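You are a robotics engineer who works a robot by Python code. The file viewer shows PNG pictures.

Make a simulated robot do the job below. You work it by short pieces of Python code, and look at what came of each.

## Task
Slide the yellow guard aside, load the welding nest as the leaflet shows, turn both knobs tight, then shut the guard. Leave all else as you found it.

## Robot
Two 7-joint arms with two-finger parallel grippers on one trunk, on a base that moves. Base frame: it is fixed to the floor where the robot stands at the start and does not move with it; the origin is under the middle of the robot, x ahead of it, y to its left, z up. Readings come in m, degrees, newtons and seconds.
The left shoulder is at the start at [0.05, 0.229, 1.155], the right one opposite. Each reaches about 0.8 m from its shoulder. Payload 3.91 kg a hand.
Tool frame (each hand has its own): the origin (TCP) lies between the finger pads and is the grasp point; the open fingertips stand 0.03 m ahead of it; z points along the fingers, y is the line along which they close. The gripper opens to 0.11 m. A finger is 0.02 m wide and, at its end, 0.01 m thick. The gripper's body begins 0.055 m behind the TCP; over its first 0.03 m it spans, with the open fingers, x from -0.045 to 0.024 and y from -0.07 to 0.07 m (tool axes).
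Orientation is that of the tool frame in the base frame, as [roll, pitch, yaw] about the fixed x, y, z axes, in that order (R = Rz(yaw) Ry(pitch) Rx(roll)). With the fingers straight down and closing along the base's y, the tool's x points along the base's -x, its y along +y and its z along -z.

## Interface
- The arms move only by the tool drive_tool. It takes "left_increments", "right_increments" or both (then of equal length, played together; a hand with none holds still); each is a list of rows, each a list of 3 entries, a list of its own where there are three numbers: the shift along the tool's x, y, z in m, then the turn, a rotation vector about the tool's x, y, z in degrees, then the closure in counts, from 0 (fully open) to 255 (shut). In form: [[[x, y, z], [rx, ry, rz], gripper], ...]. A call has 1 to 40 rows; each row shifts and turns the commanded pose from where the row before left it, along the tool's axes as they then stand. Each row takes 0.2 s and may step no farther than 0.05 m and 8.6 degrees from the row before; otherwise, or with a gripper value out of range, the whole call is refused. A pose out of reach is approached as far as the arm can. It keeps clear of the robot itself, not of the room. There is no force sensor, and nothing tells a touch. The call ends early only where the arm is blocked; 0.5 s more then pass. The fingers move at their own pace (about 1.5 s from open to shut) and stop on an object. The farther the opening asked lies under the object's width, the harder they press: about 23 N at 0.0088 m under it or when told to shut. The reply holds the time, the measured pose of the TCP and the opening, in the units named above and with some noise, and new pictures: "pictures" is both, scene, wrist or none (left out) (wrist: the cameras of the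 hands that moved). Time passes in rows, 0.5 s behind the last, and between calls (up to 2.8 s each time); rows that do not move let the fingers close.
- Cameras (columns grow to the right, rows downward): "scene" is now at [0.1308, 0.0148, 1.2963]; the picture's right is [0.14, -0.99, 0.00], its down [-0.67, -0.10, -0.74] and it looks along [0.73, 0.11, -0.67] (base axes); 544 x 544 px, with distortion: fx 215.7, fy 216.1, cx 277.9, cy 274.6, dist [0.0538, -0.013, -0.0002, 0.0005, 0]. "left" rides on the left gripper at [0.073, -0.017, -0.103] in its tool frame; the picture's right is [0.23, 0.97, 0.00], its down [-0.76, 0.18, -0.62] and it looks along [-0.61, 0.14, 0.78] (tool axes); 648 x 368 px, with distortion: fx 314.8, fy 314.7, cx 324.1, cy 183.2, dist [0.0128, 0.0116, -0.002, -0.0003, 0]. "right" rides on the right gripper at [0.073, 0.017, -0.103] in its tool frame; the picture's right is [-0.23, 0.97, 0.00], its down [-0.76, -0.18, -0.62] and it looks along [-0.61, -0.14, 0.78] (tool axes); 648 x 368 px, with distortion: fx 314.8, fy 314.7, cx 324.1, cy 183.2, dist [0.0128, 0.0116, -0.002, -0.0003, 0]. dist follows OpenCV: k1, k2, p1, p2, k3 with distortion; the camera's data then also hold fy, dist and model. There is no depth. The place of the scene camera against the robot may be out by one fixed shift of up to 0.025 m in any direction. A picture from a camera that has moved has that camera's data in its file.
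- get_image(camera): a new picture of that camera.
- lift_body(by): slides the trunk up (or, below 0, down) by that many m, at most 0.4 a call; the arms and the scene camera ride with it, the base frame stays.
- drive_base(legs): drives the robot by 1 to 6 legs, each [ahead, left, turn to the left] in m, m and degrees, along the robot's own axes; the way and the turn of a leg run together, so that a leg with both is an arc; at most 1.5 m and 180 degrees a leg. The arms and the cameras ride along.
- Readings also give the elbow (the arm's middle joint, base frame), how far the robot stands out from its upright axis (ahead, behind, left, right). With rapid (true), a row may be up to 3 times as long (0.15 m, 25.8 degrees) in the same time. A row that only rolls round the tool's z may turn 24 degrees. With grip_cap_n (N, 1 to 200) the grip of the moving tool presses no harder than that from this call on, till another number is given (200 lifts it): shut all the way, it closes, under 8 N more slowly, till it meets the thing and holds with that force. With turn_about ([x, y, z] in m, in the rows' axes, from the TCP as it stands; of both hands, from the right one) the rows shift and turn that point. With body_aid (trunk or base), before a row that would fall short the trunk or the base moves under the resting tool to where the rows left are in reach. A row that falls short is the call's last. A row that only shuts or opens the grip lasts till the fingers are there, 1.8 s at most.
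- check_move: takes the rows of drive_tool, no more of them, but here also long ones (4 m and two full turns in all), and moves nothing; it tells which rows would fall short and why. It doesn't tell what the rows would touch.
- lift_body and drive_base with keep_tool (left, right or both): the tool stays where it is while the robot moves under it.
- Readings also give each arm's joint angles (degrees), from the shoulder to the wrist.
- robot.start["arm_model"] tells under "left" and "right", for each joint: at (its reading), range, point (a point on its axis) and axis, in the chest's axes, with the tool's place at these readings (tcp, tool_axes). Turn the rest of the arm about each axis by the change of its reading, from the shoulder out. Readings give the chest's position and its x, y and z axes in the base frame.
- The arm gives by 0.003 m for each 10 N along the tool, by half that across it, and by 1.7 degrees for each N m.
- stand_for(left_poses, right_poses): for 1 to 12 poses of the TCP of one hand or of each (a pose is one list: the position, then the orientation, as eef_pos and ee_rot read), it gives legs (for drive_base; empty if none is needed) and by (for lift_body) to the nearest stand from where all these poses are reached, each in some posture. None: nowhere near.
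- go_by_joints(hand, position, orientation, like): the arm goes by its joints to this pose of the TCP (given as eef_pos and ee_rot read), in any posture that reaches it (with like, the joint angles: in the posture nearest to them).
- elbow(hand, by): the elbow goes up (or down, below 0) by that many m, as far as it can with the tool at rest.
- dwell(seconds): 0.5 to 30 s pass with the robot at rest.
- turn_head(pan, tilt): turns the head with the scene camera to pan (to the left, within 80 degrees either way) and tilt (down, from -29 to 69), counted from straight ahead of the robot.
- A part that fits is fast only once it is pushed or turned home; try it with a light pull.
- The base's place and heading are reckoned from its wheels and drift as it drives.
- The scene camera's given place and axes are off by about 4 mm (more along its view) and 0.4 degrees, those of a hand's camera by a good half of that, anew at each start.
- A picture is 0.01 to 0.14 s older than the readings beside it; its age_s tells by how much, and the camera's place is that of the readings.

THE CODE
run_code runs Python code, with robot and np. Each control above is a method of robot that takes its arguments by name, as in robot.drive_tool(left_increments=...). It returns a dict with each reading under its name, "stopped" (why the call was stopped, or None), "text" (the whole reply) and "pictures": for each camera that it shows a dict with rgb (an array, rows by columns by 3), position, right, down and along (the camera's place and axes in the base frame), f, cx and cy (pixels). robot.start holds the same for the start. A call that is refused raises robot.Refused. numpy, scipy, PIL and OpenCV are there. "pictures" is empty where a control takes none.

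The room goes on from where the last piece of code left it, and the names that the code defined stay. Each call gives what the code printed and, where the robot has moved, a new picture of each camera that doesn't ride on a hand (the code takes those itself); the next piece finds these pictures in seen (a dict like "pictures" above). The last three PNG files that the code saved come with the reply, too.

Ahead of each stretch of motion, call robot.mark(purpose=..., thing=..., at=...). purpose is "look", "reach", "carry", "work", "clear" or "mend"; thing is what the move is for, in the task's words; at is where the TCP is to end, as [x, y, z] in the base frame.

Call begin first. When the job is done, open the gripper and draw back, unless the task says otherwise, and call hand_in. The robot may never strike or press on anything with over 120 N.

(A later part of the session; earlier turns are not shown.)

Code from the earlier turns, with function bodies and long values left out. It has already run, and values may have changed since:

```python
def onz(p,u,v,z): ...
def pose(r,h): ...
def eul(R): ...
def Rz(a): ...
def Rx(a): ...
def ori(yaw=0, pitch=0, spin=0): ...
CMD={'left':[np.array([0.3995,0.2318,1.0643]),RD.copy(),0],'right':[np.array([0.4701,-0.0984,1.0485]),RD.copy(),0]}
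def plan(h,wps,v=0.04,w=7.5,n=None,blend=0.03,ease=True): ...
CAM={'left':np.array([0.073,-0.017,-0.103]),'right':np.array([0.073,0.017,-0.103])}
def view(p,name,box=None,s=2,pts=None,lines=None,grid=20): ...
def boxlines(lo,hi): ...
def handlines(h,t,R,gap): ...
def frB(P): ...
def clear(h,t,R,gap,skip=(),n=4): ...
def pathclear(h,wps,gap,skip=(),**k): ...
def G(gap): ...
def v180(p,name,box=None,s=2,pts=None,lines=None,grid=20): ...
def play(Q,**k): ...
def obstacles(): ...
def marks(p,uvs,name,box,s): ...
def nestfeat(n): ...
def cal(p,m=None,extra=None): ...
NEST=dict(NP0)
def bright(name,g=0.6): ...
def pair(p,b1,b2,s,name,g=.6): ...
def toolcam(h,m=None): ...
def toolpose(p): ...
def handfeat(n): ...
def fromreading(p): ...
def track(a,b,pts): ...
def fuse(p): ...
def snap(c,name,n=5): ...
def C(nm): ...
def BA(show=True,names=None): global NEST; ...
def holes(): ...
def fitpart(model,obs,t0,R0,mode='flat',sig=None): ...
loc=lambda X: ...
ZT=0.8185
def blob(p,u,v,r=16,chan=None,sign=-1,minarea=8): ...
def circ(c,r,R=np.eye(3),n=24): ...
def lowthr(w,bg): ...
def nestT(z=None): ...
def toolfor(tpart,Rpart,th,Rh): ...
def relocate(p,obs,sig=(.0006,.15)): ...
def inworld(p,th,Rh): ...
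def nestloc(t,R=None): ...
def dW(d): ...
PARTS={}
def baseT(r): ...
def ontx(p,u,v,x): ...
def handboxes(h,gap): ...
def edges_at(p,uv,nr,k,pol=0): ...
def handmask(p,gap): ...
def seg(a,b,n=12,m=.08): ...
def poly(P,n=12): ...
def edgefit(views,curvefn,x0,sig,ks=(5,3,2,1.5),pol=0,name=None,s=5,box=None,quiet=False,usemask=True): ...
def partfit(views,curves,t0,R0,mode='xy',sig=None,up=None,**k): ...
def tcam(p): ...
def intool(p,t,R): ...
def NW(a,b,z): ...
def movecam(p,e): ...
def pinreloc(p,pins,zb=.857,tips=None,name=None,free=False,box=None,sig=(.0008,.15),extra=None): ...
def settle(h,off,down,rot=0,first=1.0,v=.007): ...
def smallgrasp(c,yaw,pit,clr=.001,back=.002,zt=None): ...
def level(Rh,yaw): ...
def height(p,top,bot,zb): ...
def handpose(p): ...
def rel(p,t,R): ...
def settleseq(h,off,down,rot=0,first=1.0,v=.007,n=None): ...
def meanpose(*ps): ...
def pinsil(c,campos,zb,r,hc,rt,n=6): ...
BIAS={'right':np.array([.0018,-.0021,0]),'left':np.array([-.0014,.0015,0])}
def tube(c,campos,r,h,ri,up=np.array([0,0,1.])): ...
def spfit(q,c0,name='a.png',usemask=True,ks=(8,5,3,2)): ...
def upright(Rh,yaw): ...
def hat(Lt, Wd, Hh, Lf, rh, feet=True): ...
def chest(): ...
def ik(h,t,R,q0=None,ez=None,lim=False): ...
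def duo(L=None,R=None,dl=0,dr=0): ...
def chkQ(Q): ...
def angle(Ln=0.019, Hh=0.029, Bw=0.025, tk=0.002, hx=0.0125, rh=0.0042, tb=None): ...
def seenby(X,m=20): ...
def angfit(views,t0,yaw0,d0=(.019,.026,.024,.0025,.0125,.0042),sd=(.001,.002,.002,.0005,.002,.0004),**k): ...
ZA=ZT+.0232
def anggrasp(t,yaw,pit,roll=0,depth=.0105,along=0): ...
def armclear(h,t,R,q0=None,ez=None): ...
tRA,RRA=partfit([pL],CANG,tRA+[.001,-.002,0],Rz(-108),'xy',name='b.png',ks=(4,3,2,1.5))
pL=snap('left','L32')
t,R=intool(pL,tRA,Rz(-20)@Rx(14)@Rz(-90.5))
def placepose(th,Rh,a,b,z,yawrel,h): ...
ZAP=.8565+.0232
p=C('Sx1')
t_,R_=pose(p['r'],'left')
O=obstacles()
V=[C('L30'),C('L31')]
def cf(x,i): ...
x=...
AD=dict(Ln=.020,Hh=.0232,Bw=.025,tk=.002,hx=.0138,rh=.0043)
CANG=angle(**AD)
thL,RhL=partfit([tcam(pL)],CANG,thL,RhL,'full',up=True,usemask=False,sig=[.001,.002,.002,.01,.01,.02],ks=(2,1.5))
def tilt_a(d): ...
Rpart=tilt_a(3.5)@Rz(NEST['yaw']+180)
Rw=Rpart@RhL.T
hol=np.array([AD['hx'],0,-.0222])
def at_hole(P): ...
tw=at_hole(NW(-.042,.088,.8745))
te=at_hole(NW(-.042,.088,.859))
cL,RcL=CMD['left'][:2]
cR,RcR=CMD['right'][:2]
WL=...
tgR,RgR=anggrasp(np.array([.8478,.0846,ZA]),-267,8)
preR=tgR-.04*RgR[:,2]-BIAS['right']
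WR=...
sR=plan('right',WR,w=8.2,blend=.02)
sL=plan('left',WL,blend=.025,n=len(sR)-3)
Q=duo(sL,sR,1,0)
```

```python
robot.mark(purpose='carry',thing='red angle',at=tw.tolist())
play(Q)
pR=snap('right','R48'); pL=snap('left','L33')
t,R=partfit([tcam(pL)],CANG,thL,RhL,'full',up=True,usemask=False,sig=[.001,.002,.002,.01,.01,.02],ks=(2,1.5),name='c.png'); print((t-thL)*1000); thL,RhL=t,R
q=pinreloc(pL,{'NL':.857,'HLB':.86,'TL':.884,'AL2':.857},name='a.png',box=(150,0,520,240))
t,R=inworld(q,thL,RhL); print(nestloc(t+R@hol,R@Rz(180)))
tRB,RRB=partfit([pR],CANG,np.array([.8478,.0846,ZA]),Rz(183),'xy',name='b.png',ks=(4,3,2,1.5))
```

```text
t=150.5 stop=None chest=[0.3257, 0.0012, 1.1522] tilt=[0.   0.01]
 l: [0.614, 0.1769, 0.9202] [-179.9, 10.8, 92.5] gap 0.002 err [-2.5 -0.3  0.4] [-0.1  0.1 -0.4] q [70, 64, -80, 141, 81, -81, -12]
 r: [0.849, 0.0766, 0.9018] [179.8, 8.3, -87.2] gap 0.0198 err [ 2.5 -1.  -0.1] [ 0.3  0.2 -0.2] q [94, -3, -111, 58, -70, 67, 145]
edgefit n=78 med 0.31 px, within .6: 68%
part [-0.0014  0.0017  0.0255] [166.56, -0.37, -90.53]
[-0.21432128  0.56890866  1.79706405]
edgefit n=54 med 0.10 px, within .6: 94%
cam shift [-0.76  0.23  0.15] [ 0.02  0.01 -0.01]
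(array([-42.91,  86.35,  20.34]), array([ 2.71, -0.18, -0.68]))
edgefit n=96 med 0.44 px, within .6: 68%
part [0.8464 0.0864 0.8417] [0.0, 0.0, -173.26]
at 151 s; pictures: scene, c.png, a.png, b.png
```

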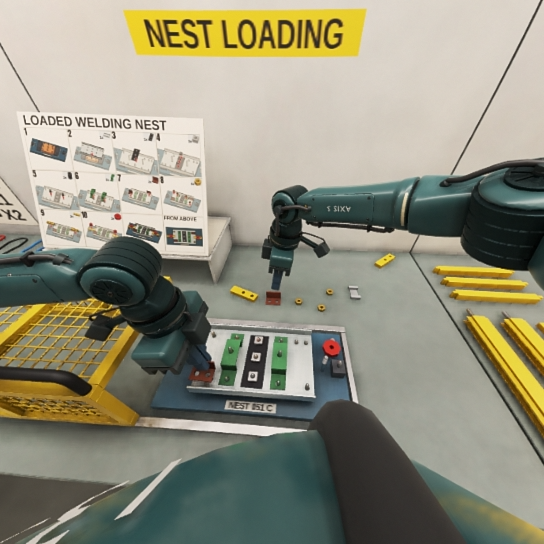

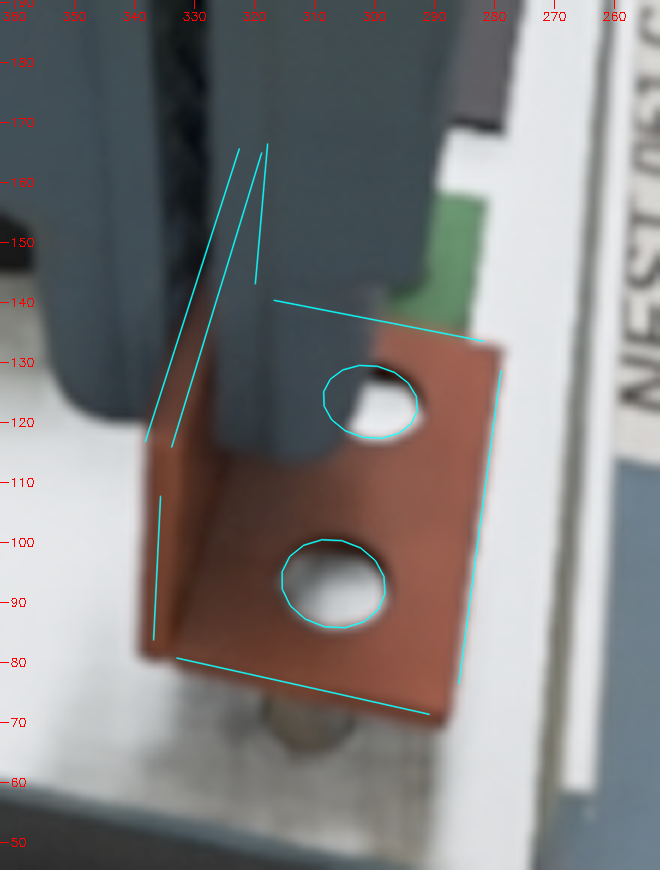

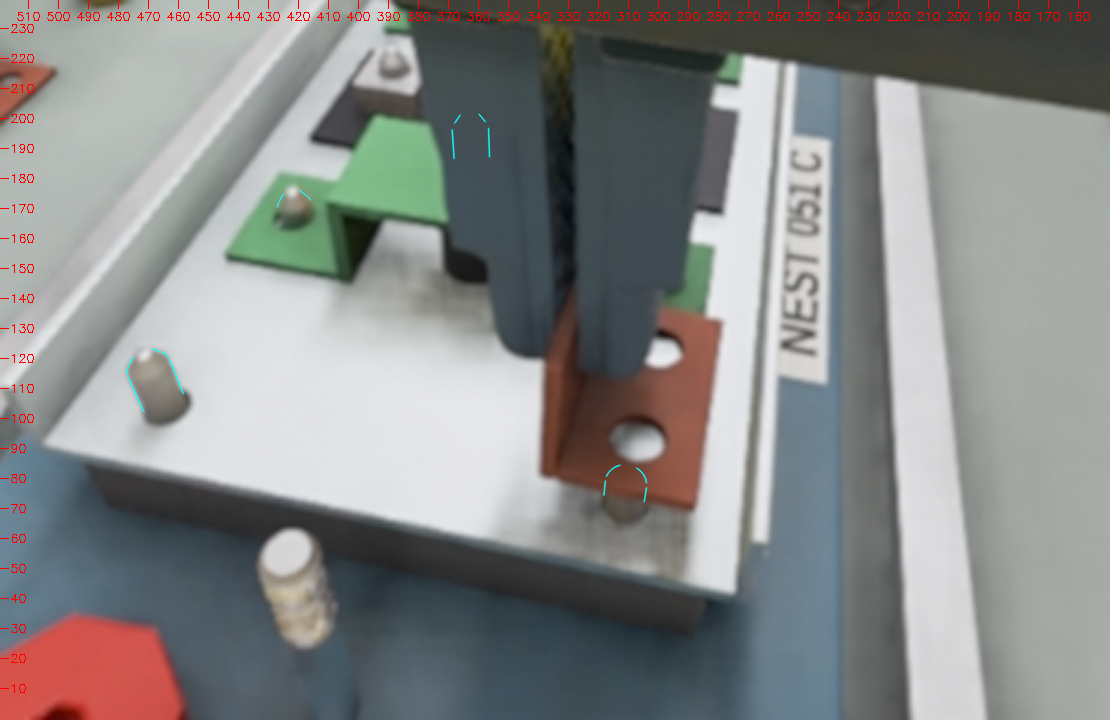

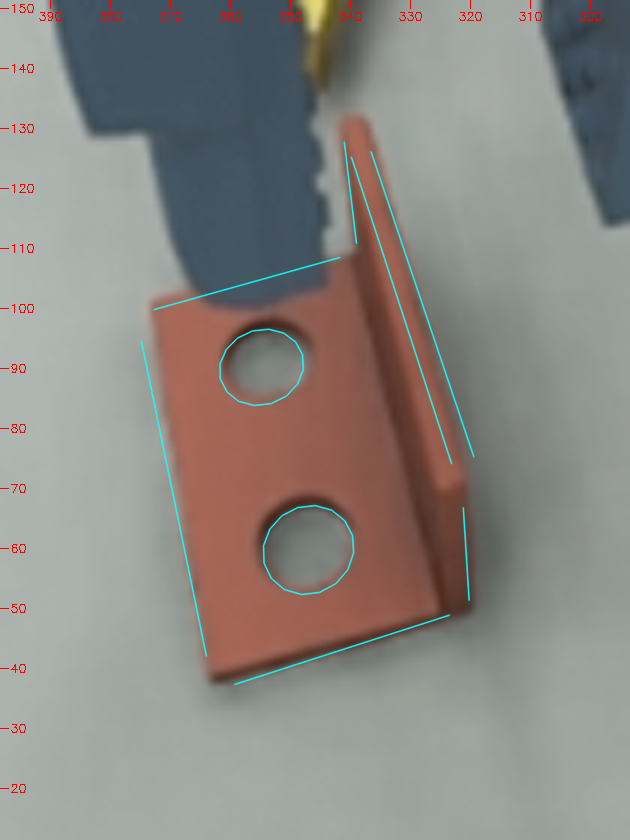

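```python
p32=C('L32')
for z in(.022,.0237,.0255):
    o=CAM['left']; h0=thL+RhL@hol; tc_=tcam(pL); o=np.array(tc_['position'])
    h1=o+(h0-o)*(1+(z-thL[2])/(h0-o)[2]); t_=h1-RhL@hol
    t,R=inworld(p32,t_,RhL); E=np.array([[.025,s*.02,-.0232] for s in(1,-1)])@R.T+t
    t2,R2=inworld(q,t_,RhL)
    print(z,t_.round(4),((E[:,2]-ZT)*1000).round(1),nestloc(t2+R2@hol))
def angle2(campos,Ln=.020,Hh=.0232,Bw=.025,tk=.002,hx=.0138,rh=.0043):
    """visible edges only; campos in the part's frame"""
    a=tk/2; zb=-Hh+tk; z0=-Hh; s=np.sign(campos[1]); 
    c=[seg((a,-Ln,0),(a,Ln,0)),seg((-a,-Ln,0),(-a,Ln,0)),seg((Bw,-Ln,zb),(Bw,Ln,zb)),seg((a,-s*Ln,zb),(Bw,-s*Ln,zb),8),
       seg((-a,s*Ln,z0),(Bw,s*Ln,z0),8),seg((a,s*Ln,zb),(Bw,s*Ln,zb),8),seg((-a,s*Ln,0),(-a,s*Ln,z0),8),seg((a,-s*Ln,0),(a,-s*Ln,zb),8)]
    return c+[circ([hx,k*.010,zb],rh,n=16) for k in(1,-1)]
V=[C('L30'),C('L31'),C('R48')]; T0=[(np.array([1.0048,.192,ZA]),-110)]*2+[(tRB,185)]
def cf(x,i):
    R=Rz(T0[i][1]+x[6+4*i]); t=T0[i][0]+x[7+4*i:10+4*i]
    return [c@R.T+t for c in angle2((np.array(V[i]['position'])-t)@R,.02+x[0],.0232+x[1],.025+x[2],.002+x[3],.0138+x[4],.0043+x[5])]
x=edgefit(V,cf,np.zeros(18),[.0005,.0007,.0007,.0003,.0005,.0003]+[2,.001,.001,.0007]*3,ks=(2,1.5,1.2,1.2),name='b.png'); print((x[:6]*1000).round(2),x[6:].round(4))
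v180(V[2],'a.png',(300,20,390,150),7,lines=cf(x,2),grid=10)
```

```text
0.022 [0.0002 0.0016 0.022 ] [ 0.5 -0.8] [-43.    88.64  23.5 ]
0.0237 [-0.0006  0.0016  0.0237] [-0.9 -2.2] [-42.95  87.54  21.98]
0.0255 [-0.0014  0.0017  0.0255] [-2.3 -3.6] [-42.91  86.37  20.36]
edgefit n=290 med 0.12 px, within .6: 99%
[-0.06  1.85 -0.94  0.5  -0.75  0.09] [ 1.6949e+00  2.0000e-04 -6.0000e-04  4.0000e-04  1.5533e+00  5.0000e-04
 -8.0000e-04 -2.0000e-04 -5.5880e-01 -7.0000e-04  8.0000e-04  2.0000e-04]
at 151 s; pictures: b.png, a.png
```

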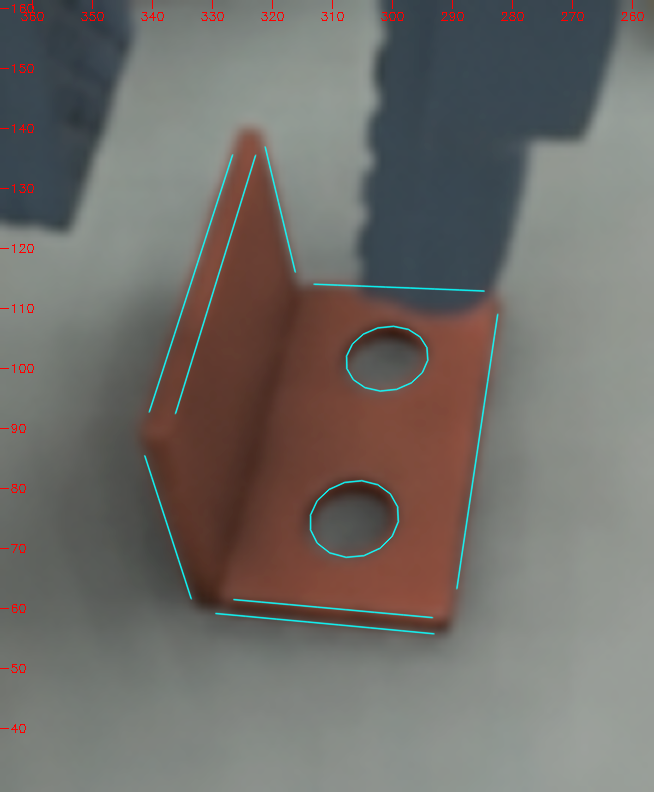

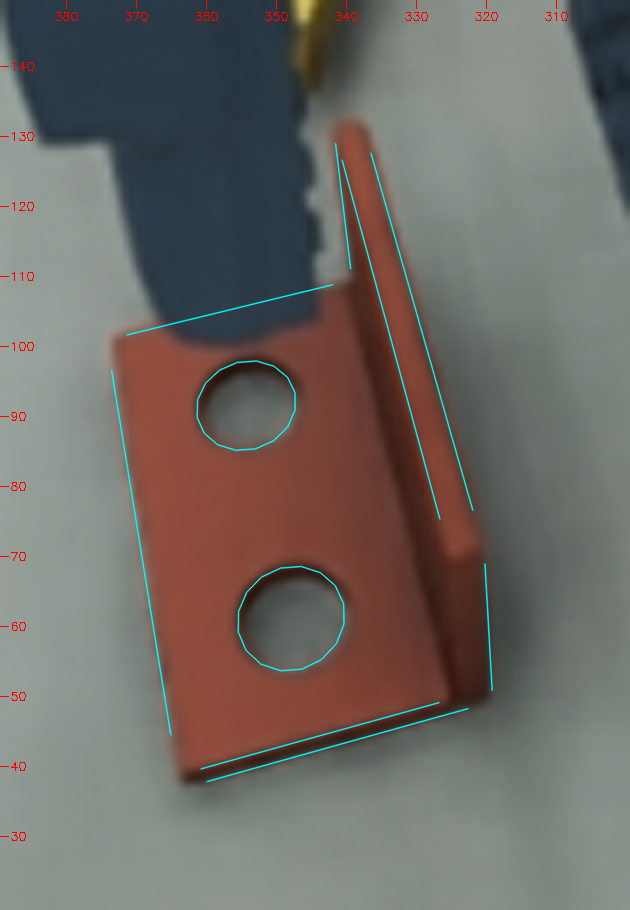

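```python
AD=dict(Ln=.020,Hh=.025,Bw=.024,tk=.0025,hx=.013,rh=.0044); ZA=ZT+.025; hol=np.array([.013,0,-.02375])
def angC(p,t,R): return angle2((np.array(p['position'])-t)@R,**AD)
for pp in(p32,pL):
    t,R=partfit([tcam(pp)],angC(tcam(pp),thL,RhL),np.array([0,.001,.021]),RhL,'full',up=True,usemask=False,sig=[.001,.002,.002,.01,.01,.02],ks=(2.5,1.5,1.2),name='a.png')
    t2,R2=inworld(q,t,R); t3,R3=inworld(p32,t,R); print(nestloc(t2+R2@hol,R2@Rz(180)),((np.array([[.024,s*.02,-.025] for s in(1,-1)])@R3.T+t3)[:,2]-ZT)*1000)
thL,RhL=t,R
tRB[2]=ZA; tRB,RRB=partfit([pR],angC(pR,tRB,RRB),tRB+[-.0007,.0008,0],Rz(184.5),'xy',name='b.png',ks=(2,1.5,1.2))
```

```text
edgefit n=83 med 0.08 px, within .6: 98%
part [-0.0012  0.001   0.0218] [165.18, 1.12, -90.96]
(array([-43.48,  87.82,  22.79]), array([ 4.1 ,  1.36, -0.58])) [-0.59148403 -0.98365891]
edgefit n=83 med 0.16 px, within .6: 90%
part [-0.0021  0.0011  0.0252] [166.43, 0.12, -90.7]
(array([-42.95,  85.86,  19.41]), array([ 2.85,  0.33, -0.61])) [-3.33574345 -4.57605797]
edgefit n=100 med 0.16 px, within .6: 99%
part [0.8457 0.0865 0.8435] [0.0, 0.0, -175.64]
at 151 s; pictures: a.png, b.png
```

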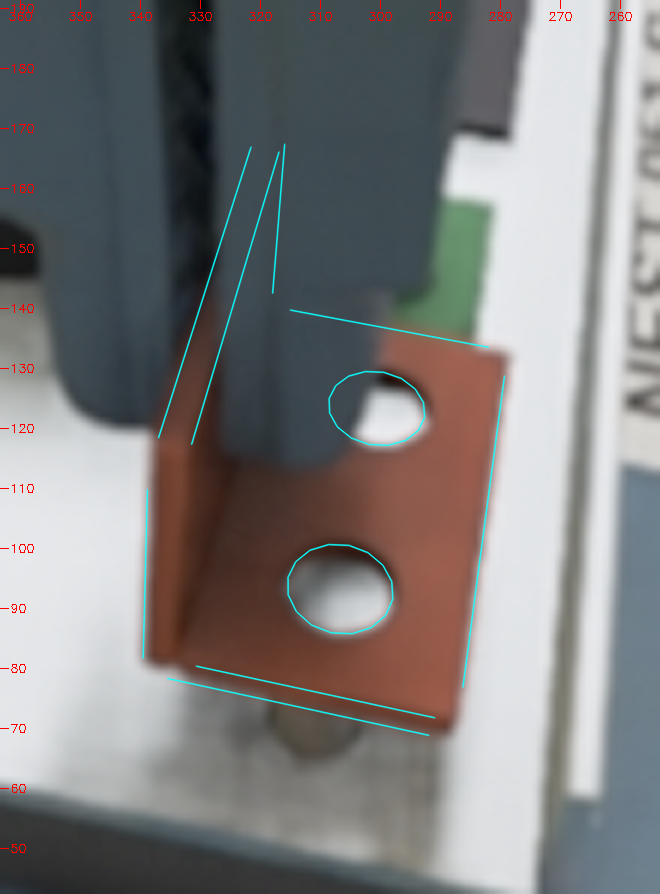

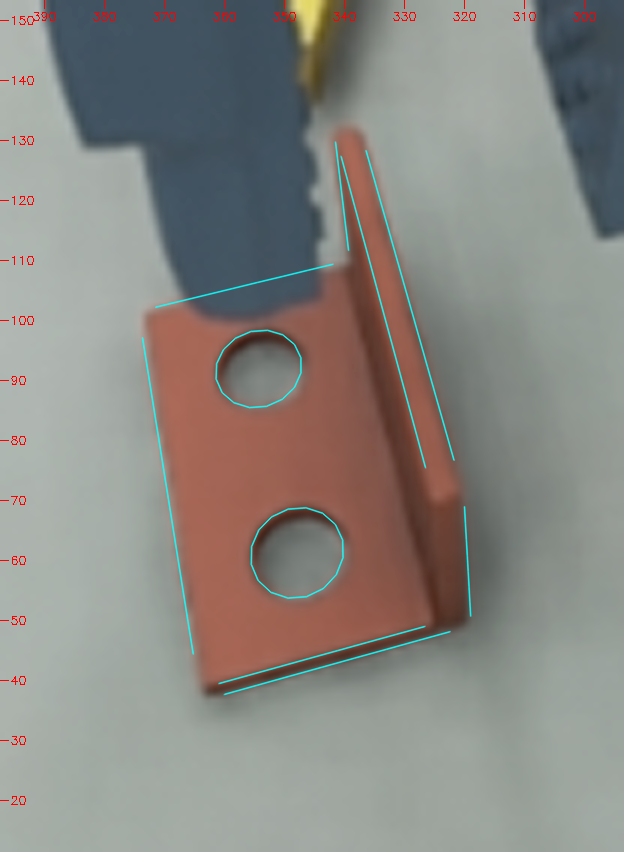

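```python
thL=np.array([-.0012,.001,.0222])
tgR,RgR=anggrasp(tRB,-265.6,8,depth=.0115); tc,Rc=rel(pR,tgR,RgR)
sL=settleseq('left',[-1.0,-.4],15.8,rot=-.6,n=5)
sR=plan('right',[(tc,Rc,G(.016))],v=.012,n=len(sL))
robot.mark(purpose='carry',thing='red angle',at=sL[-1][0].tolist())
play(duo(sL,sR))
pR=snap('right','R49'); pL=snap('left','L34')
t,R=inworld(pL,thL,RhL); print(nestloc(t+R@hol,R@Rz(180)))
v180(pL,'a.png',(250,40,380,180),6,grid=10)
t,R=partfit([pR],angC(pR,tRB,RRB),tRB,RRB,'flat',name='b.png',ks=(2.5,1.5,1.2)); print(intool(pR,t,R)[0]); tRB,RRB=t,R
```

```text
t=152.0 stop=None chest=[0.3257, 0.001, 1.1522] tilt=[ 0.   -0.01]
 l: [0.6155, 0.1783, 0.9046] [-179.8, 10.8, 93.1] gap 0.002 err [-1.9  0.6  0.6] [-0.1  0.2 -0.4] q [68, 64, -82, 140, 77, -79, -12]
 r: [0.8469, 0.0845, 0.8647] [179.8, 8.2, -85.8] gap 0.0162 err [ 4.  -0.3  1.4] [ 0.4  0.4 -0.4] q [90, -6, -113, 55, -71, 65, 143]
(array([-41.49,  88.24,   5.85]), array([ 2.76,  0.4 , -0.07]))
edgefit n=85 med 0.15 px, within .6: 98%
part [0.8472 0.0875 0.8425] [0.0, 0.0, -175.8]
[-0.00061908 -0.00120929  0.02197427]
at 152 s; pictures: scene, a.png, b.png
```

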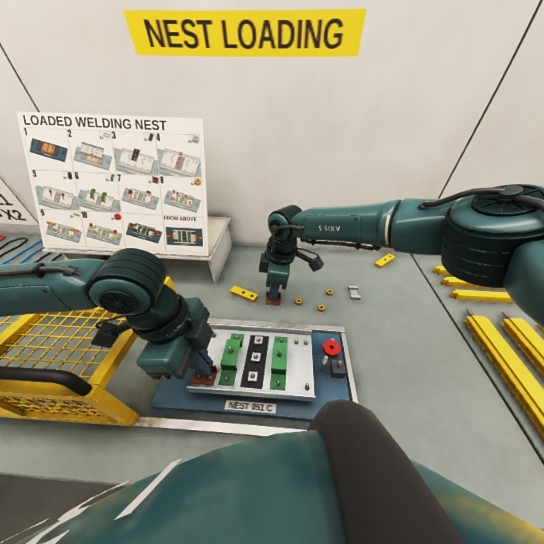

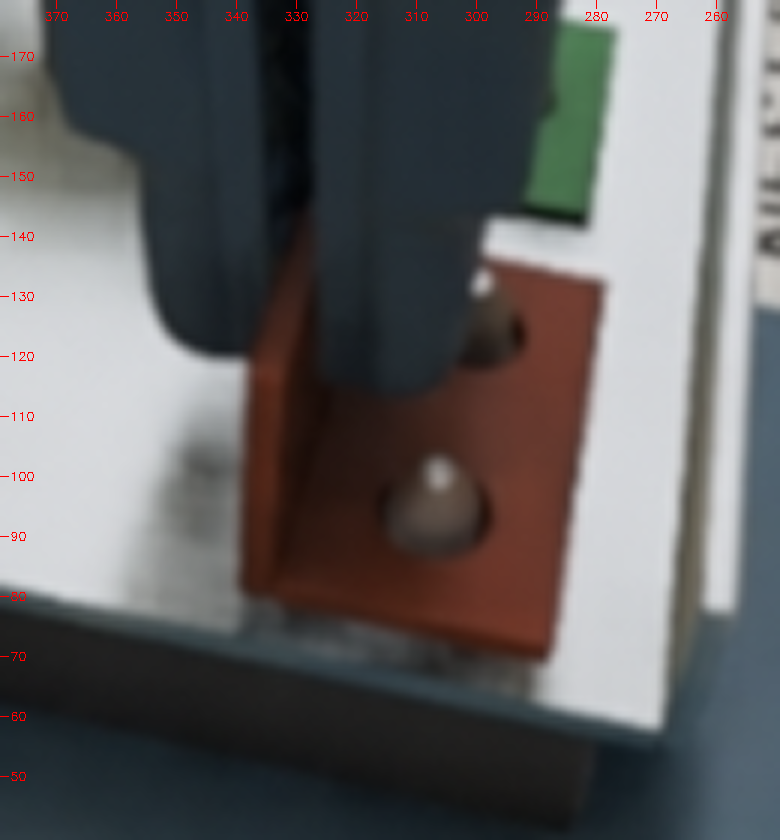

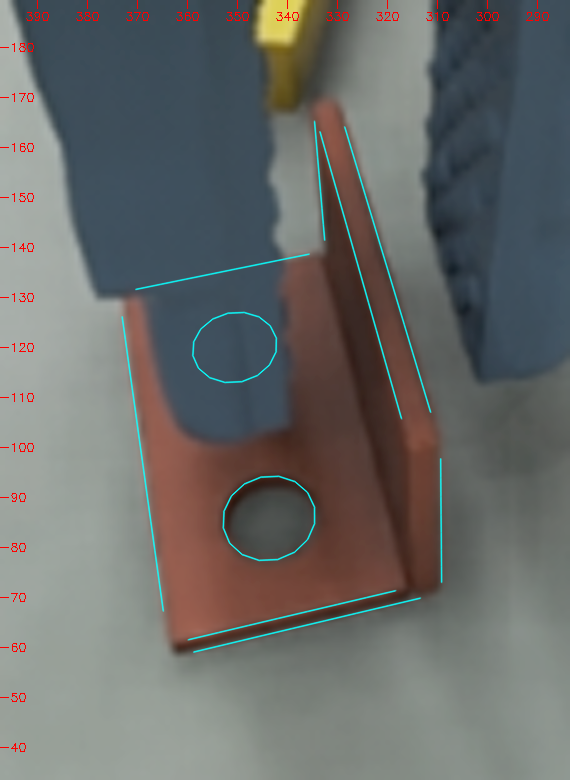

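```python
robot.mark(purpose='reach',thing='second red angle',at=CMD['right'][0].tolist())
play({'left':[(CMD['left'][0],CMD['left'][1],G(.009))],'right':[(CMD['right'][0],CMD['right'][1],255)]})
pR=snap('right','R50'); pL=snap('left','L35')
t,R=intool(pR,tRB,RRB); t[1]=-.0002
thR,RhR=partfit([tcam(pR)],angC(tcam(pR),t,R),t,R,'full',up=True,usemask=False,sig=[.001,.001,.0007,.01,.01,.02],ks=(3,2,1.5,1.2),name='a.png'); print(inworld(pR,thR,RhR)[0].round(4))
v180(pL,'b.png',(250,40,380,180),6,grid=10)
v180(C('L31'),'c.png',(190,150,290,230),9,grid=10)
for k in('nutA','nutB','nutC','nutD'): print(k,[s for s in seenby(PARTS[k]) if s[3]<.3][-12:])
```

```text
t=152.5 stop=None chest=[0.3257, 0.0011, 1.1522] tilt=[0. 0.]
 l: [0.6154, 0.1784, 0.9044] [-179.8, 10.8, 93.1] gap 0.01 err [-2.   0.7  0.4] [-0.1  0.2 -0.4] q [68, 64, -82, 140, 77, -79, -12]
 r: [0.8468, 0.0849, 0.8648] [179.9, 7.7, -85.7] gap 0.002 err [3.9 0.1 1.5] [-0.1  0.2 -0.3] q [90, -6, -113, 55, -72, 65, 143]
edgefit n=83 med 0.10 px, within .6: 95%
part [ 0.0001 -0.0005  0.0222] [-172.43, 0.07, 89.92]
[0.8464 0.0875 0.8426]
nutA [('L25', 516, 191, 0.28), ('L26', 540, 224, 0.26), ('R42', 608, 44, 0.24), ('L30', 245, 166, 0.24), ('L31', 227, 198, 0.21), ('L32', 228, 191, 0.21)]
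nutB [('L8', 277, 143, 0.29), ('L9', 263, 192, 0.27), ('L13', 296, 147, 0.21), ('L14', 285, 179, 0.2), ('R17', 463, 38, 0.24), ('L25', 93, 36, 0.21), ('L26', 37, 54, 0.19)]
nutC [('L13', 371, 179, 0.24), ('L14', 365, 208, 0.23), ('R17', 423, 122, 0.26), ('R19', 486, 90, 0.16), ('R20', 486, 90, 0.16), ('L25', 164, 134, 0.24), ('L26', 135, 163, 0.21)]
nutD [('L8', 305, 107, 0.24), ('L9', 291, 166, 0.21), ('L13', 338, 87, 0.17), ('L14', 327, 126, 0.15), ('R17', 558, 40, 0.27)]
at 153 s; pictures: scene, a.png, b.png, c.png
```

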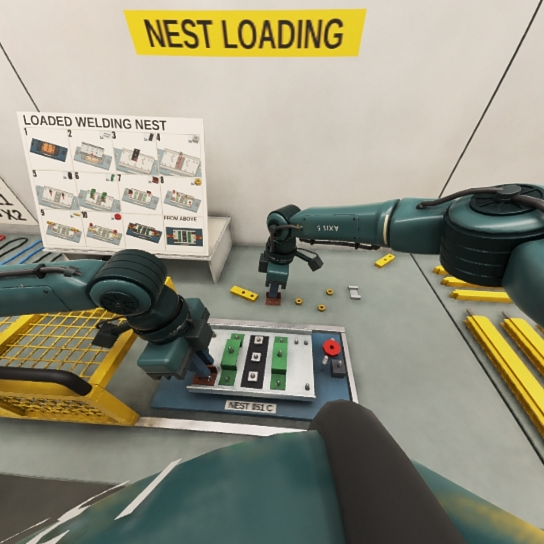

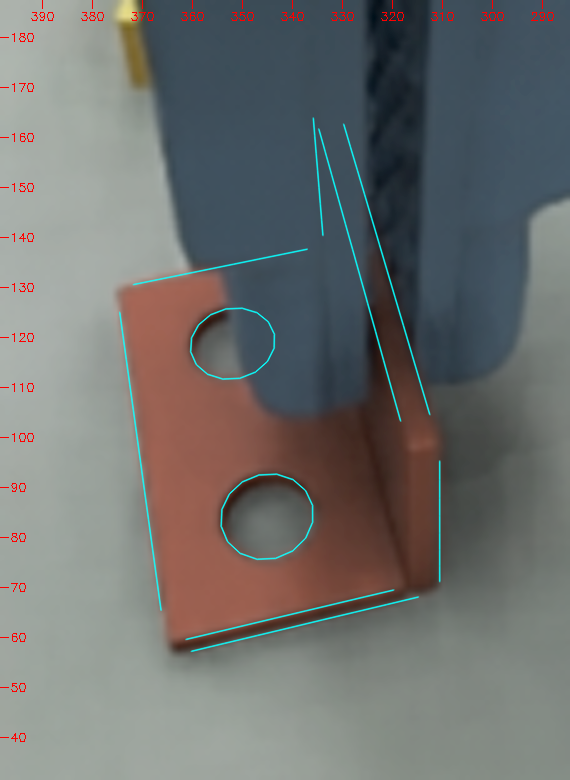

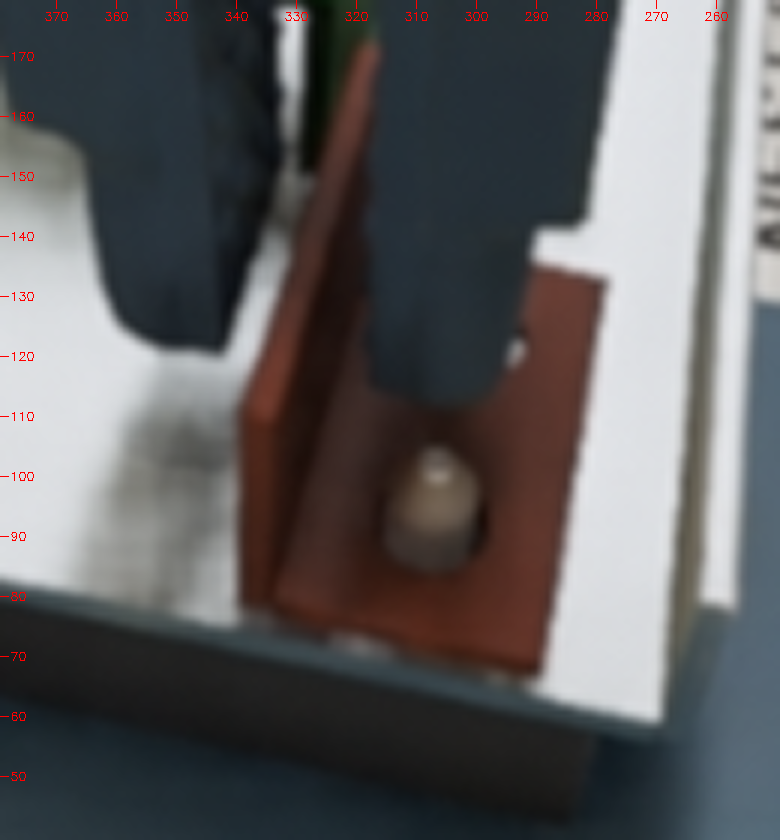

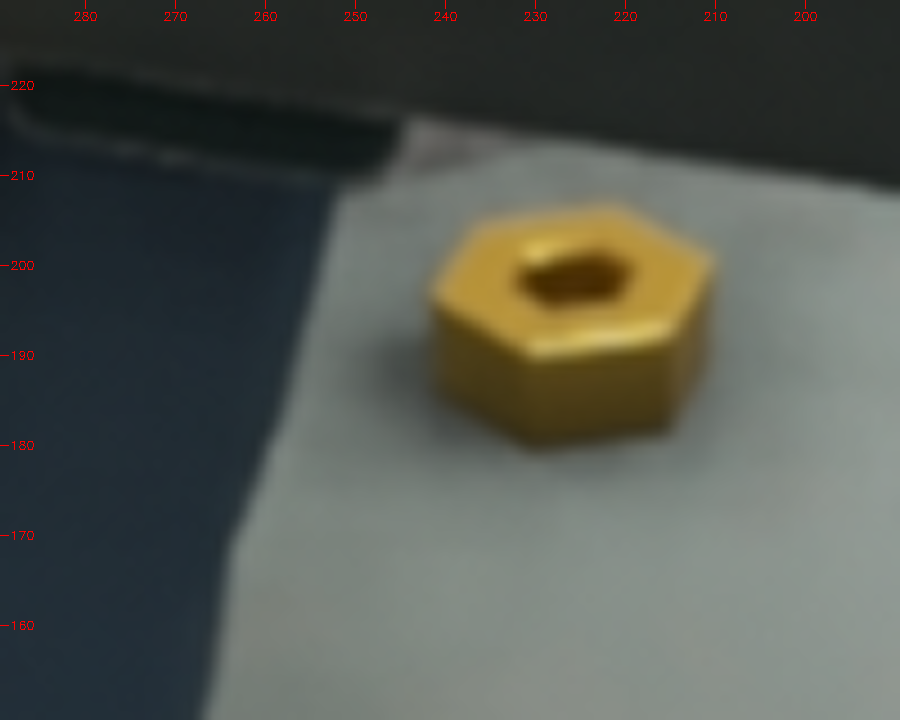

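```python
def prism(campos,n,af,h,ri=None,hole=None):
    """origin: centre of the top; a vertex on +x (n=6); visible edges only; campos in the part's frame"""
    A=np.arange(n)*2*np.pi/n+(np.pi/n if n!=6 else 0); r=af/2/np.cos(np.pi/n); V=np.c_[r*np.cos(A),r*np.sin(A),np.zeros(n)]; dz=np.array([0,0,-h])
    vis=[(campos-(V[i]+V[(i+1)%n])/2)[:2]@(V[i]+V[(i+1)%n])[:2]>0 for i in range(n)]; c=[]
    for i in range(n):
        a,b=V[i],V[(i+1)%n]
        c.append(seg(a+dz,b+dz,6,.15) if vis[i] else seg(a,b,6,.15))
        if vis[i]!=vis[i-1]: c.append(seg(a,a+dz,5,.2))
    if ri: c+=[seg(V[i]*ri/af,V[(i+1)%n]*ri/af,3,.25) for i in range(n)] if hole is None else [circ([0,0,0],ri/2,n=16)]
    return c
ND=dict(af=.0167,h=.008,ri=.0077)
def nutC_(p,t,R): return prism((np.array(p['position'])-t)@R,6,**ND)
def nutfit(p,t,yaws=(0,15,30,45),name=None,mode='xy',ks=(5,3,2,1.5),**k):
    best=None
    for y in yaws:
        R=Rz(y); t_=t.copy()
        import io,contextlib
        for kk in (ks,ks[-2:]):
            s=io.StringIO()
            with contextlib.redirect_stdout(s): t_,R=partfit([p],nutC_(p,t_,R),t_,R,mode,ks=kk,**k)
        L=s.getvalue().split(); sc=float(L[1][2:])*float(L[7][:-1])/(.3+float(L[3]))
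        if best is None or sc>best[0]: best=(sc,t_,R)
    return partfit([p],nutC_(p,*best[1:]),*best[1:],mode,ks=ks[-2:],name=name,**k)
NUT={}
p=C('L31'); NUT['A']=nutfit(p,onz(p,225.7,198.5,.8265),name='a.png')
p=C('L30'); nutfit(p,onz(p,243,167.5,.8265))
p=C('L25'); NUT['B']=nutfit(p,PARTS['nutB'].copy(),name='b.png',ks=(8,5,3,2,1.5)); NUT['C']=nutfit(p,PARTS['nutC'].copy(),ks=(8,5,3,2,1.5))
p=C('L14'); NUT['D']=nutfit(p,PARTS['nutD'].copy(),name='c.png',usemask=False)
```

```text
edgefit n=64 med 0.13 px, within .6: 94%
part [1.054  0.1247 0.8265] [0.0, 0.0, 21.5]
edgefit n=63 med 0.17 px, within .6: 97%
part [1.055  0.1242 0.8265] [0.0, 0.0, 21.6]
edgefit n=64 med 0.16 px, within .6: 98%
part [ 0.8282 -0.0444  0.8265] [0.0, 0.0, 11.06]
edgefit n=64 med 0.18 px, within .6: 97%
part [ 0.8892 -0.0678  0.8265] [0.0, 0.0, -15.27]
edgefit n=64 med 0.21 px, within .6: 100%
part [0.8398 0.015  0.8265] [0.0, 0.0, 34.91]
at 153 s; pictures: a.png, b.png, c.png
```

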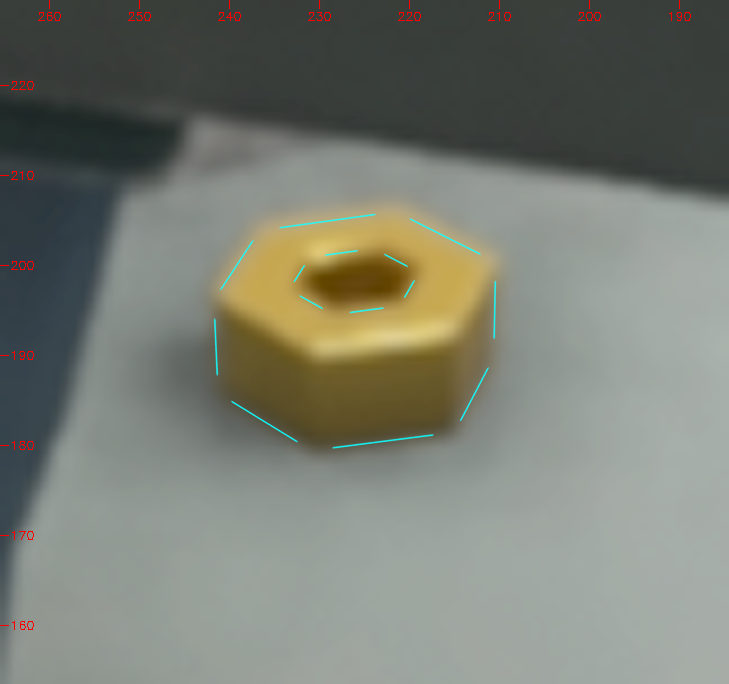

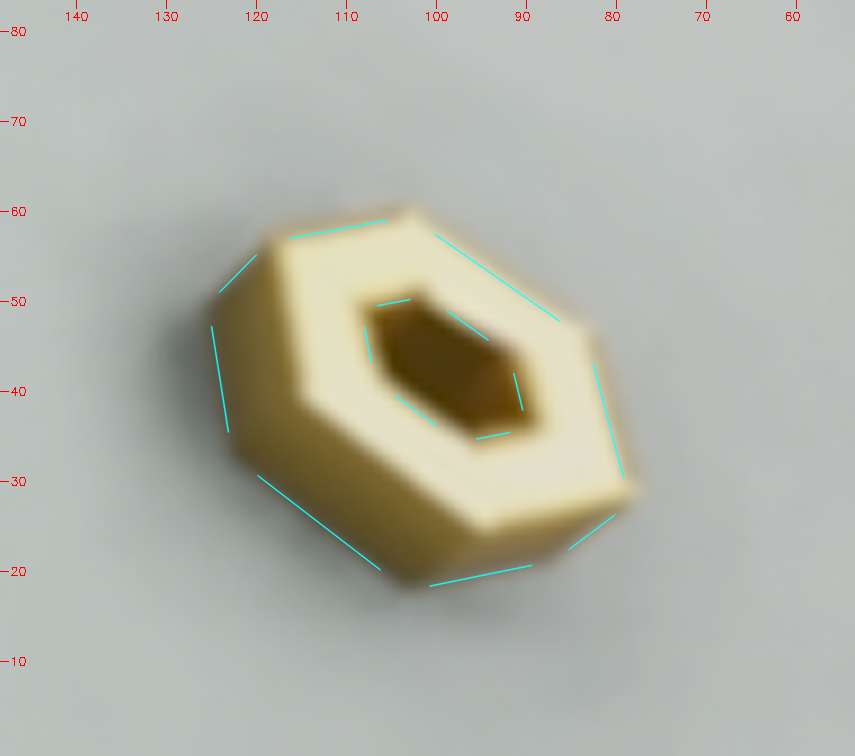

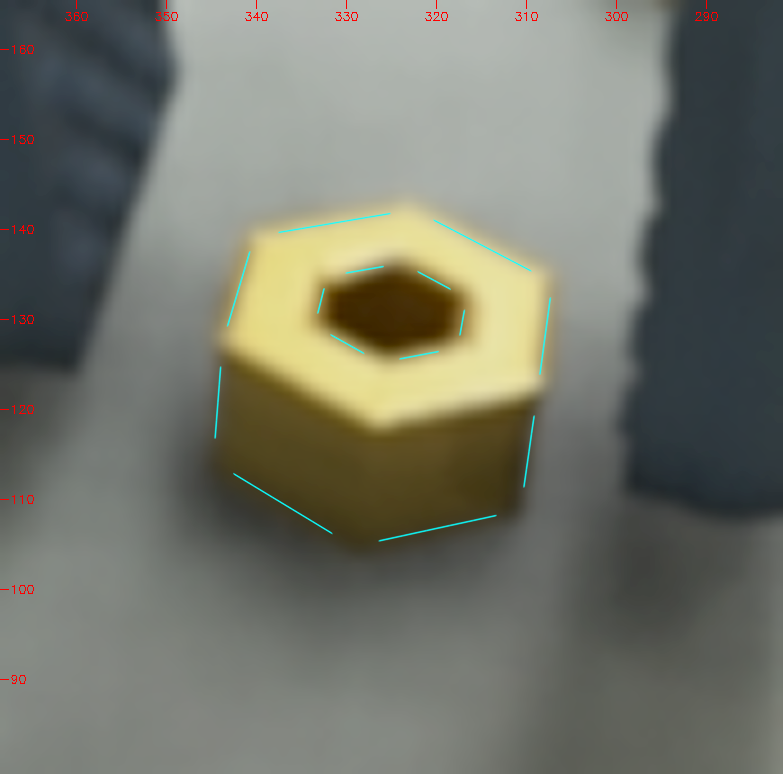

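```python
Rw=Rz(NEST['yaw'])@RhR.T; tw=NW(.042,-.088,.8745)-Rw@(thR+RhR@hol)-BIAS['right']; print(tw,eul(Rw))
cL,RcL=CMD['left'][:2]; cR,RcR=CMD['right'][:2]
WR=[(cR+[0,-.003,.04],RcR,255),(np.array([.81,.02,.935]),ori(-220,4),255),(np.array([.76,-.015,.95]),ori(-170,0),255),(tw+[.012,-.002,.03],Rz(-15)@Rw,255),(tw,Rw,255)]
cA=np.array([1.0545,.1245,.8265])
tg,Rg=smallgrasp(cA,21.5,37); pre=tg+[-.008,-.003,.033]-BIAS['left']; print(ik('left',tg,Rg)[:2],clear('left',tg,Rg,.028),armclear('left',tg,Rg))
WL=[(cL+[0,0,.045],RcL,G(.009)),(np.array([.72,.19,.96]),ori(-55,14),G(.02)),(np.array([.87,.15,.95]),ori(-12,27),G(.028)),(pre,Rg,G(.028))]
print(pathclear('left',WL,None,skip=('nest',))); print(pathclear('right',WR,.003,skip=('nest',)))
sR=plan('right',WR,w=8.2,blend=.02); sL=plan('left',WL,blend=.025,n=len(sR)); print(len(sL),len(sR))
Q=duo(sL,sR,0,0); chkQ(Q)
```

```text
[0.68375354 0.0076791  0.92024761] [-179.94, 7.57, 93.76]
(array([ 74.46899052,  -1.10983395, -88.05879695,  27.95736984,
        46.71076606, -57.09581777,  64.80599801]), np.float64(0.0009339672009112121)) [(1.0, 'tip-1', 'table'), (1.0, 'tip1', 'table'), (14.1, 'tip-1', 'wall'), (22.0, 'fin-1', 'table')] ([(38, 'upper', 'handle'), (62, 'upper', 'guard'), (72, 'fore', 'guard')], array([0.673, 0.205, 1.07 ]))
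[(21.0, 32, 'tip-1', 'wall'), (23.4, 0, 'cam', 'guard'), (27.2, 0, 'cam', 'handle'), (32.5, 32, 'rail', 'wall'), (32.8, 32, 'tip1', 'wall')]
[(23.6, 0, 'tip1', 'table'), (23.7, 0, 'tip-1', 'table'), (50.2, 0, 'fin1', 'table'), (50.3, 0, 'fin-1', 'table'), (67.9, 0, 'tip1', 'rail_b')]
24 24
24 rows: every row is in reach
at 153 s; pictures: scene
```

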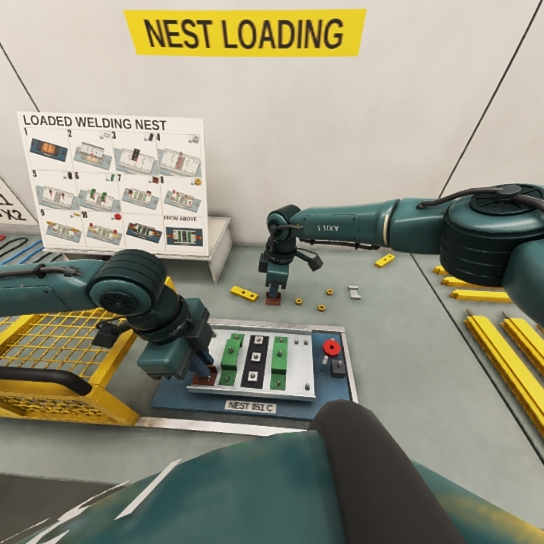

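```python
robot.mark(purpose='carry',thing='second red angle',at=tw.tolist())
play(Q)
pR=snap('right','R51'); pL=snap('left','L36')
t,R=partfit([tcam(pR)],angC(tcam(pR),thR,RhR),thR,RhR,'full',up=True,usemask=False,sig=[.0005,.0003,.0003,.005,.005,.01],ks=(2,1.5,1.2)); print((t-thR)*1000)
q=pinreloc(pR,{'NR':.857,'HRB':.86,'HRF':.86,'TR':.884},name='a.png',box=(100,0,480,240))
t2,R2=inworld(q,t,R); print(nestloc(t2+R2@hol,R2)); t2,R2=inworld(q,thR,RhR); print(nestloc(t2+R2@hol,R2))
tn,Rn=nutfit(pL,cA.copy(),yaws=(21.5,),name='b.png')
```

```text
t=157.9 stop=None chest=[0.3261, 0.0008, 1.1525] tilt=[0. 0.]
 l: [1.0343, 0.1127, 0.8816] [179.8, 37.1, -159.0] gap 0.028 err [-2.4 -2.9 -0.9] [ 0.2 -0.  -0.4] q [74, 4, -81, 41, 40, -66, 67]
 r: [0.6858, 0.0066, 0.9203] [-179.9, 7.3, 93.7] gap 0.002 err [ 2.  -1.1  0.1] [ 0.3  0.1 -0.1] q [99, 9, -107, 105, -85, 80, 0]
edgefit n=84 med 0.21 px, within .6: 90%
part [ 0.0002 -0.0007  0.0223] [-172.49, -0.15, 90.49]
[ 0.04225233 -0.19279417  0.14751858]
edgefit n=72 med 0.24 px, within .6: 88%
cam shift [-0.56 -0.62 -1.65] [-0.02 -0.05  0.23]
(array([ 41.37, -88.04,  19.09]), array([ 0.16,  0.06, -0.83]))
(array([ 41.63, -87.91,  19.28]), array([ 0.21, -0.09, -0.24]))
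edgefit n=64 med 0.16 px, within .6: 91%
part [1.0566 0.1255 0.8265] [0.0, 0.0, 23.21]
at 158 s; pictures: scene, a.png, b.png
```

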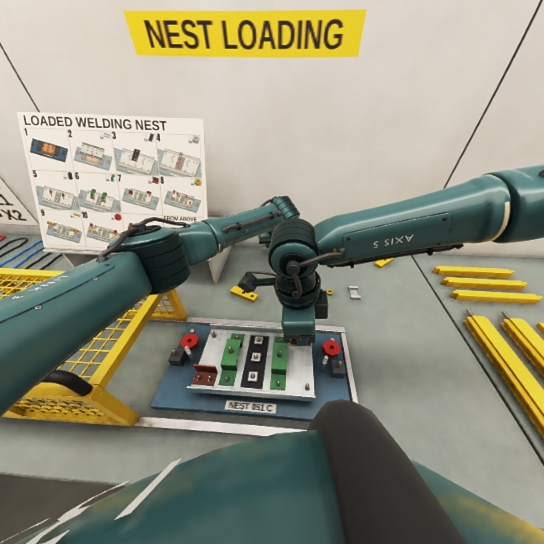

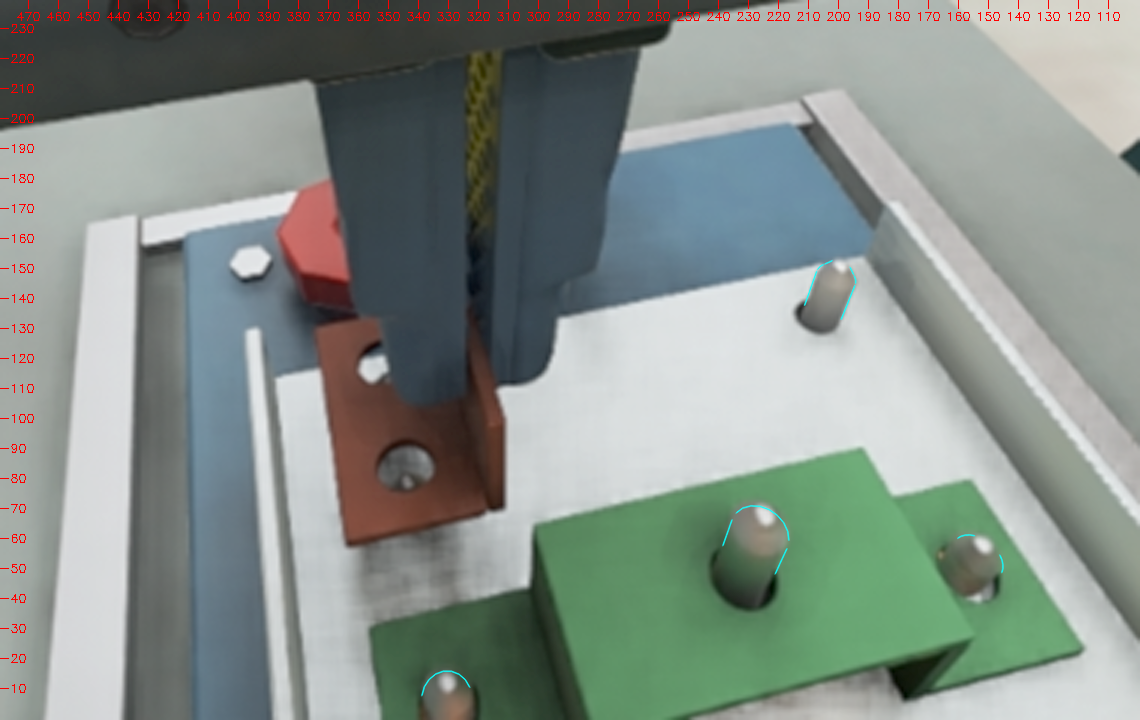

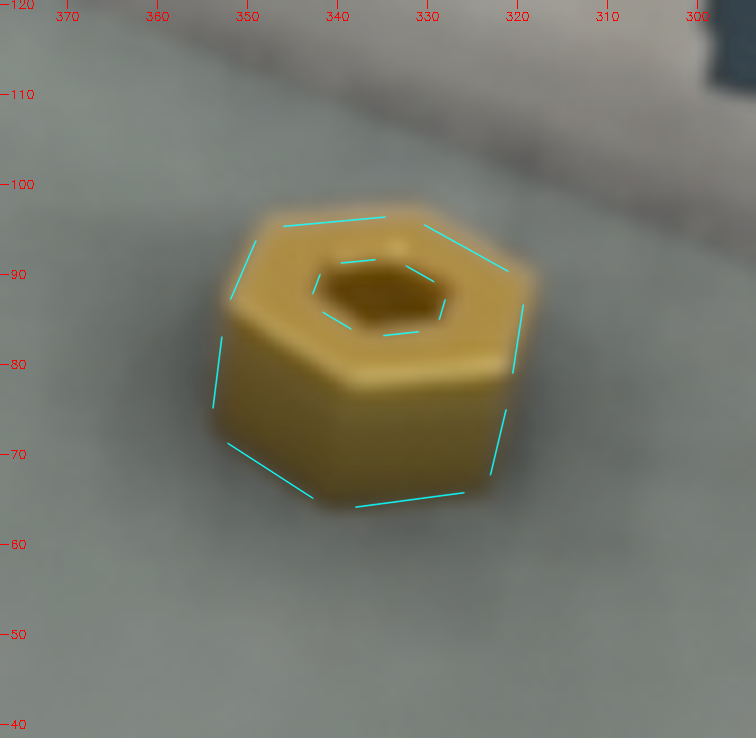

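```python
V=[pL,C('L31'),C('L14'),C('L25')]; T0=[(tn,23),(NUT['A'][0],21.5),(NUT['D'][0],35),(NUT['B'][0],11)]
def cf(x,i):
    R=Rz(T0[i][1]+x[3+4*i]); t=np.r_[T0[i][0][:2],ZT+.008+x[1]]+x[4+4*i:7+4*i]
    cp=(np.array(V[i]['position'])-T0[i][0])@Rz(T0[i][1])
    c=prism(cp,6,.0167+x[0],.008+x[1],.0077+x[2]); r=(.0167+x[0])/2/np.cos(np.pi/6); H=[np.array([r*np.cos(a),r*np.sin(a),0]) for a in np.arange(7)*np.pi/3]
    c+=[seg(H[k],H[k+1],6,.15) for k in range(6) if (cp-(H[k]+H[k+1])/2)[:2]@(H[k]+H[k+1])[:2]>0]
    return [k@R.T+t for k in c]
x=edgefit(V,cf,np.zeros(19),[.0005,.001,.001]+[3,.002,.002,.0007]*4,ks=(2,1.5,1.2,1.2),name='b.png',usemask=False); print((x[:3]*1000).round(2),x[3:].round(4))
```

```text
edgefit n=322 med 0.10 px, within .6: 100%
[-0.02  0.34 -0.77] [ 1.461e-01 -7.000e-04 -5.000e-04  3.000e-04  7.840e-02 -2.000e-04
 -0.000e+00 -2.000e-04  9.830e-02 -1.000e-04  5.000e-04  1.000e-04
  1.792e-01  0.000e+00 -1.000e-04 -2.000e-04]
at 158 s; pictures: b.png
```

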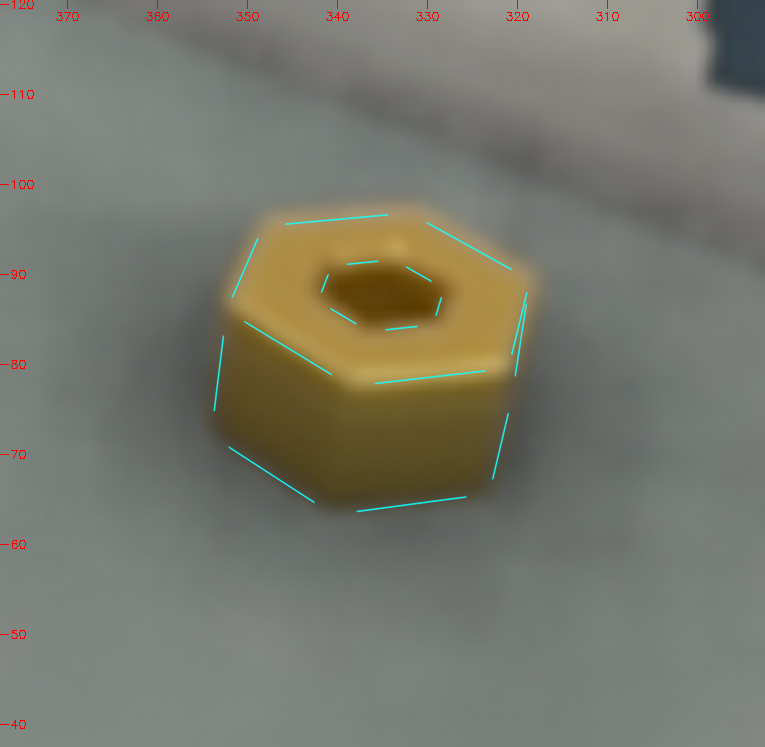

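```python
ND=dict(af=.0167,h=.0083,ri=.0071); ZN=ZT+.0083
def nutC_(p,t,R):
    cp=(np.array(p['position'])-t)@R; c=prism(cp,6,**ND); r=ND['af']/2/np.cos(np.pi/6); H=[np.array([r*np.cos(a),r*np.sin(a),0]) for a in np.arange(7)*np.pi/3]
    return c+[seg(H[k],H[k+1],6,.15) for k in range(6) if (cp-(H[k]+H[k+1])/2)[:2]@(H[k]+H[k+1])[:2]>0]
tn=np.array([1.0562,.1252,ZN]); tg,Rg=smallgrasp(tn,23,37,clr=.001); tc,Rc=rel(pL,tg,Rg)
sR=settleseq('right',[-.5,0],14.6,rot=-.4,n=5)
sL=plan('left',[(tc,Rc,G(.026))],v=.012,n=len(sR))
robot.mark(purpose='carry',thing='second red angle',at=sR[-1][0].tolist())
play(duo(sL,sR))
pR=snap('right','R52'); pL=snap('left','L37')
t,R=inworld(pR,thR,RhR); print(nestloc(t+R@hol,R))
v180(pR,'a.png',(270,30,400,170),6,grid=10)
t,R=nutfit(pL,tn,yaws=(23,),name='b.png'); print(intool(pL,t,R)[0],(handpose(pL)[0]-tg)*1000); tn,Rn=t,R
```

```text
t=159.6 stop=None chest=[0.3261, 0.0006, 1.1525] tilt=[ 0.   -0.02]
 l: [1.0437, 0.1217, 0.8507] [-179.9, 36.9, -157.0] gap 0.0263 err [-3.7 -0.6  0.6] [ 0.   0.  -0.5] q [73, -2, -80, 26, 40, -58, 64]
 r: [0.6874, 0.0057, 0.9073] [180.0, 7.6, 94.1] gap 0.002 err [ 3.1 -2.   1.7] [-0.  -0.1 -0. ] q [98, 9, -108, 104, -87, 80, 0]
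(array([ 43.77, -88.6 ,   8.24]), array([-0.06, -0.02,  0.35]))
edgefit n=82 med 0.17 px, within .6: 100%
part [1.0571 0.1268 0.8268] [0.0, 0.0, 17.28]
[ 0.00335924 -0.00067972  0.02718788] [-0.86606813  1.61549734  1.08211759]
at 160 s; pictures: scene, a.png, b.png
```

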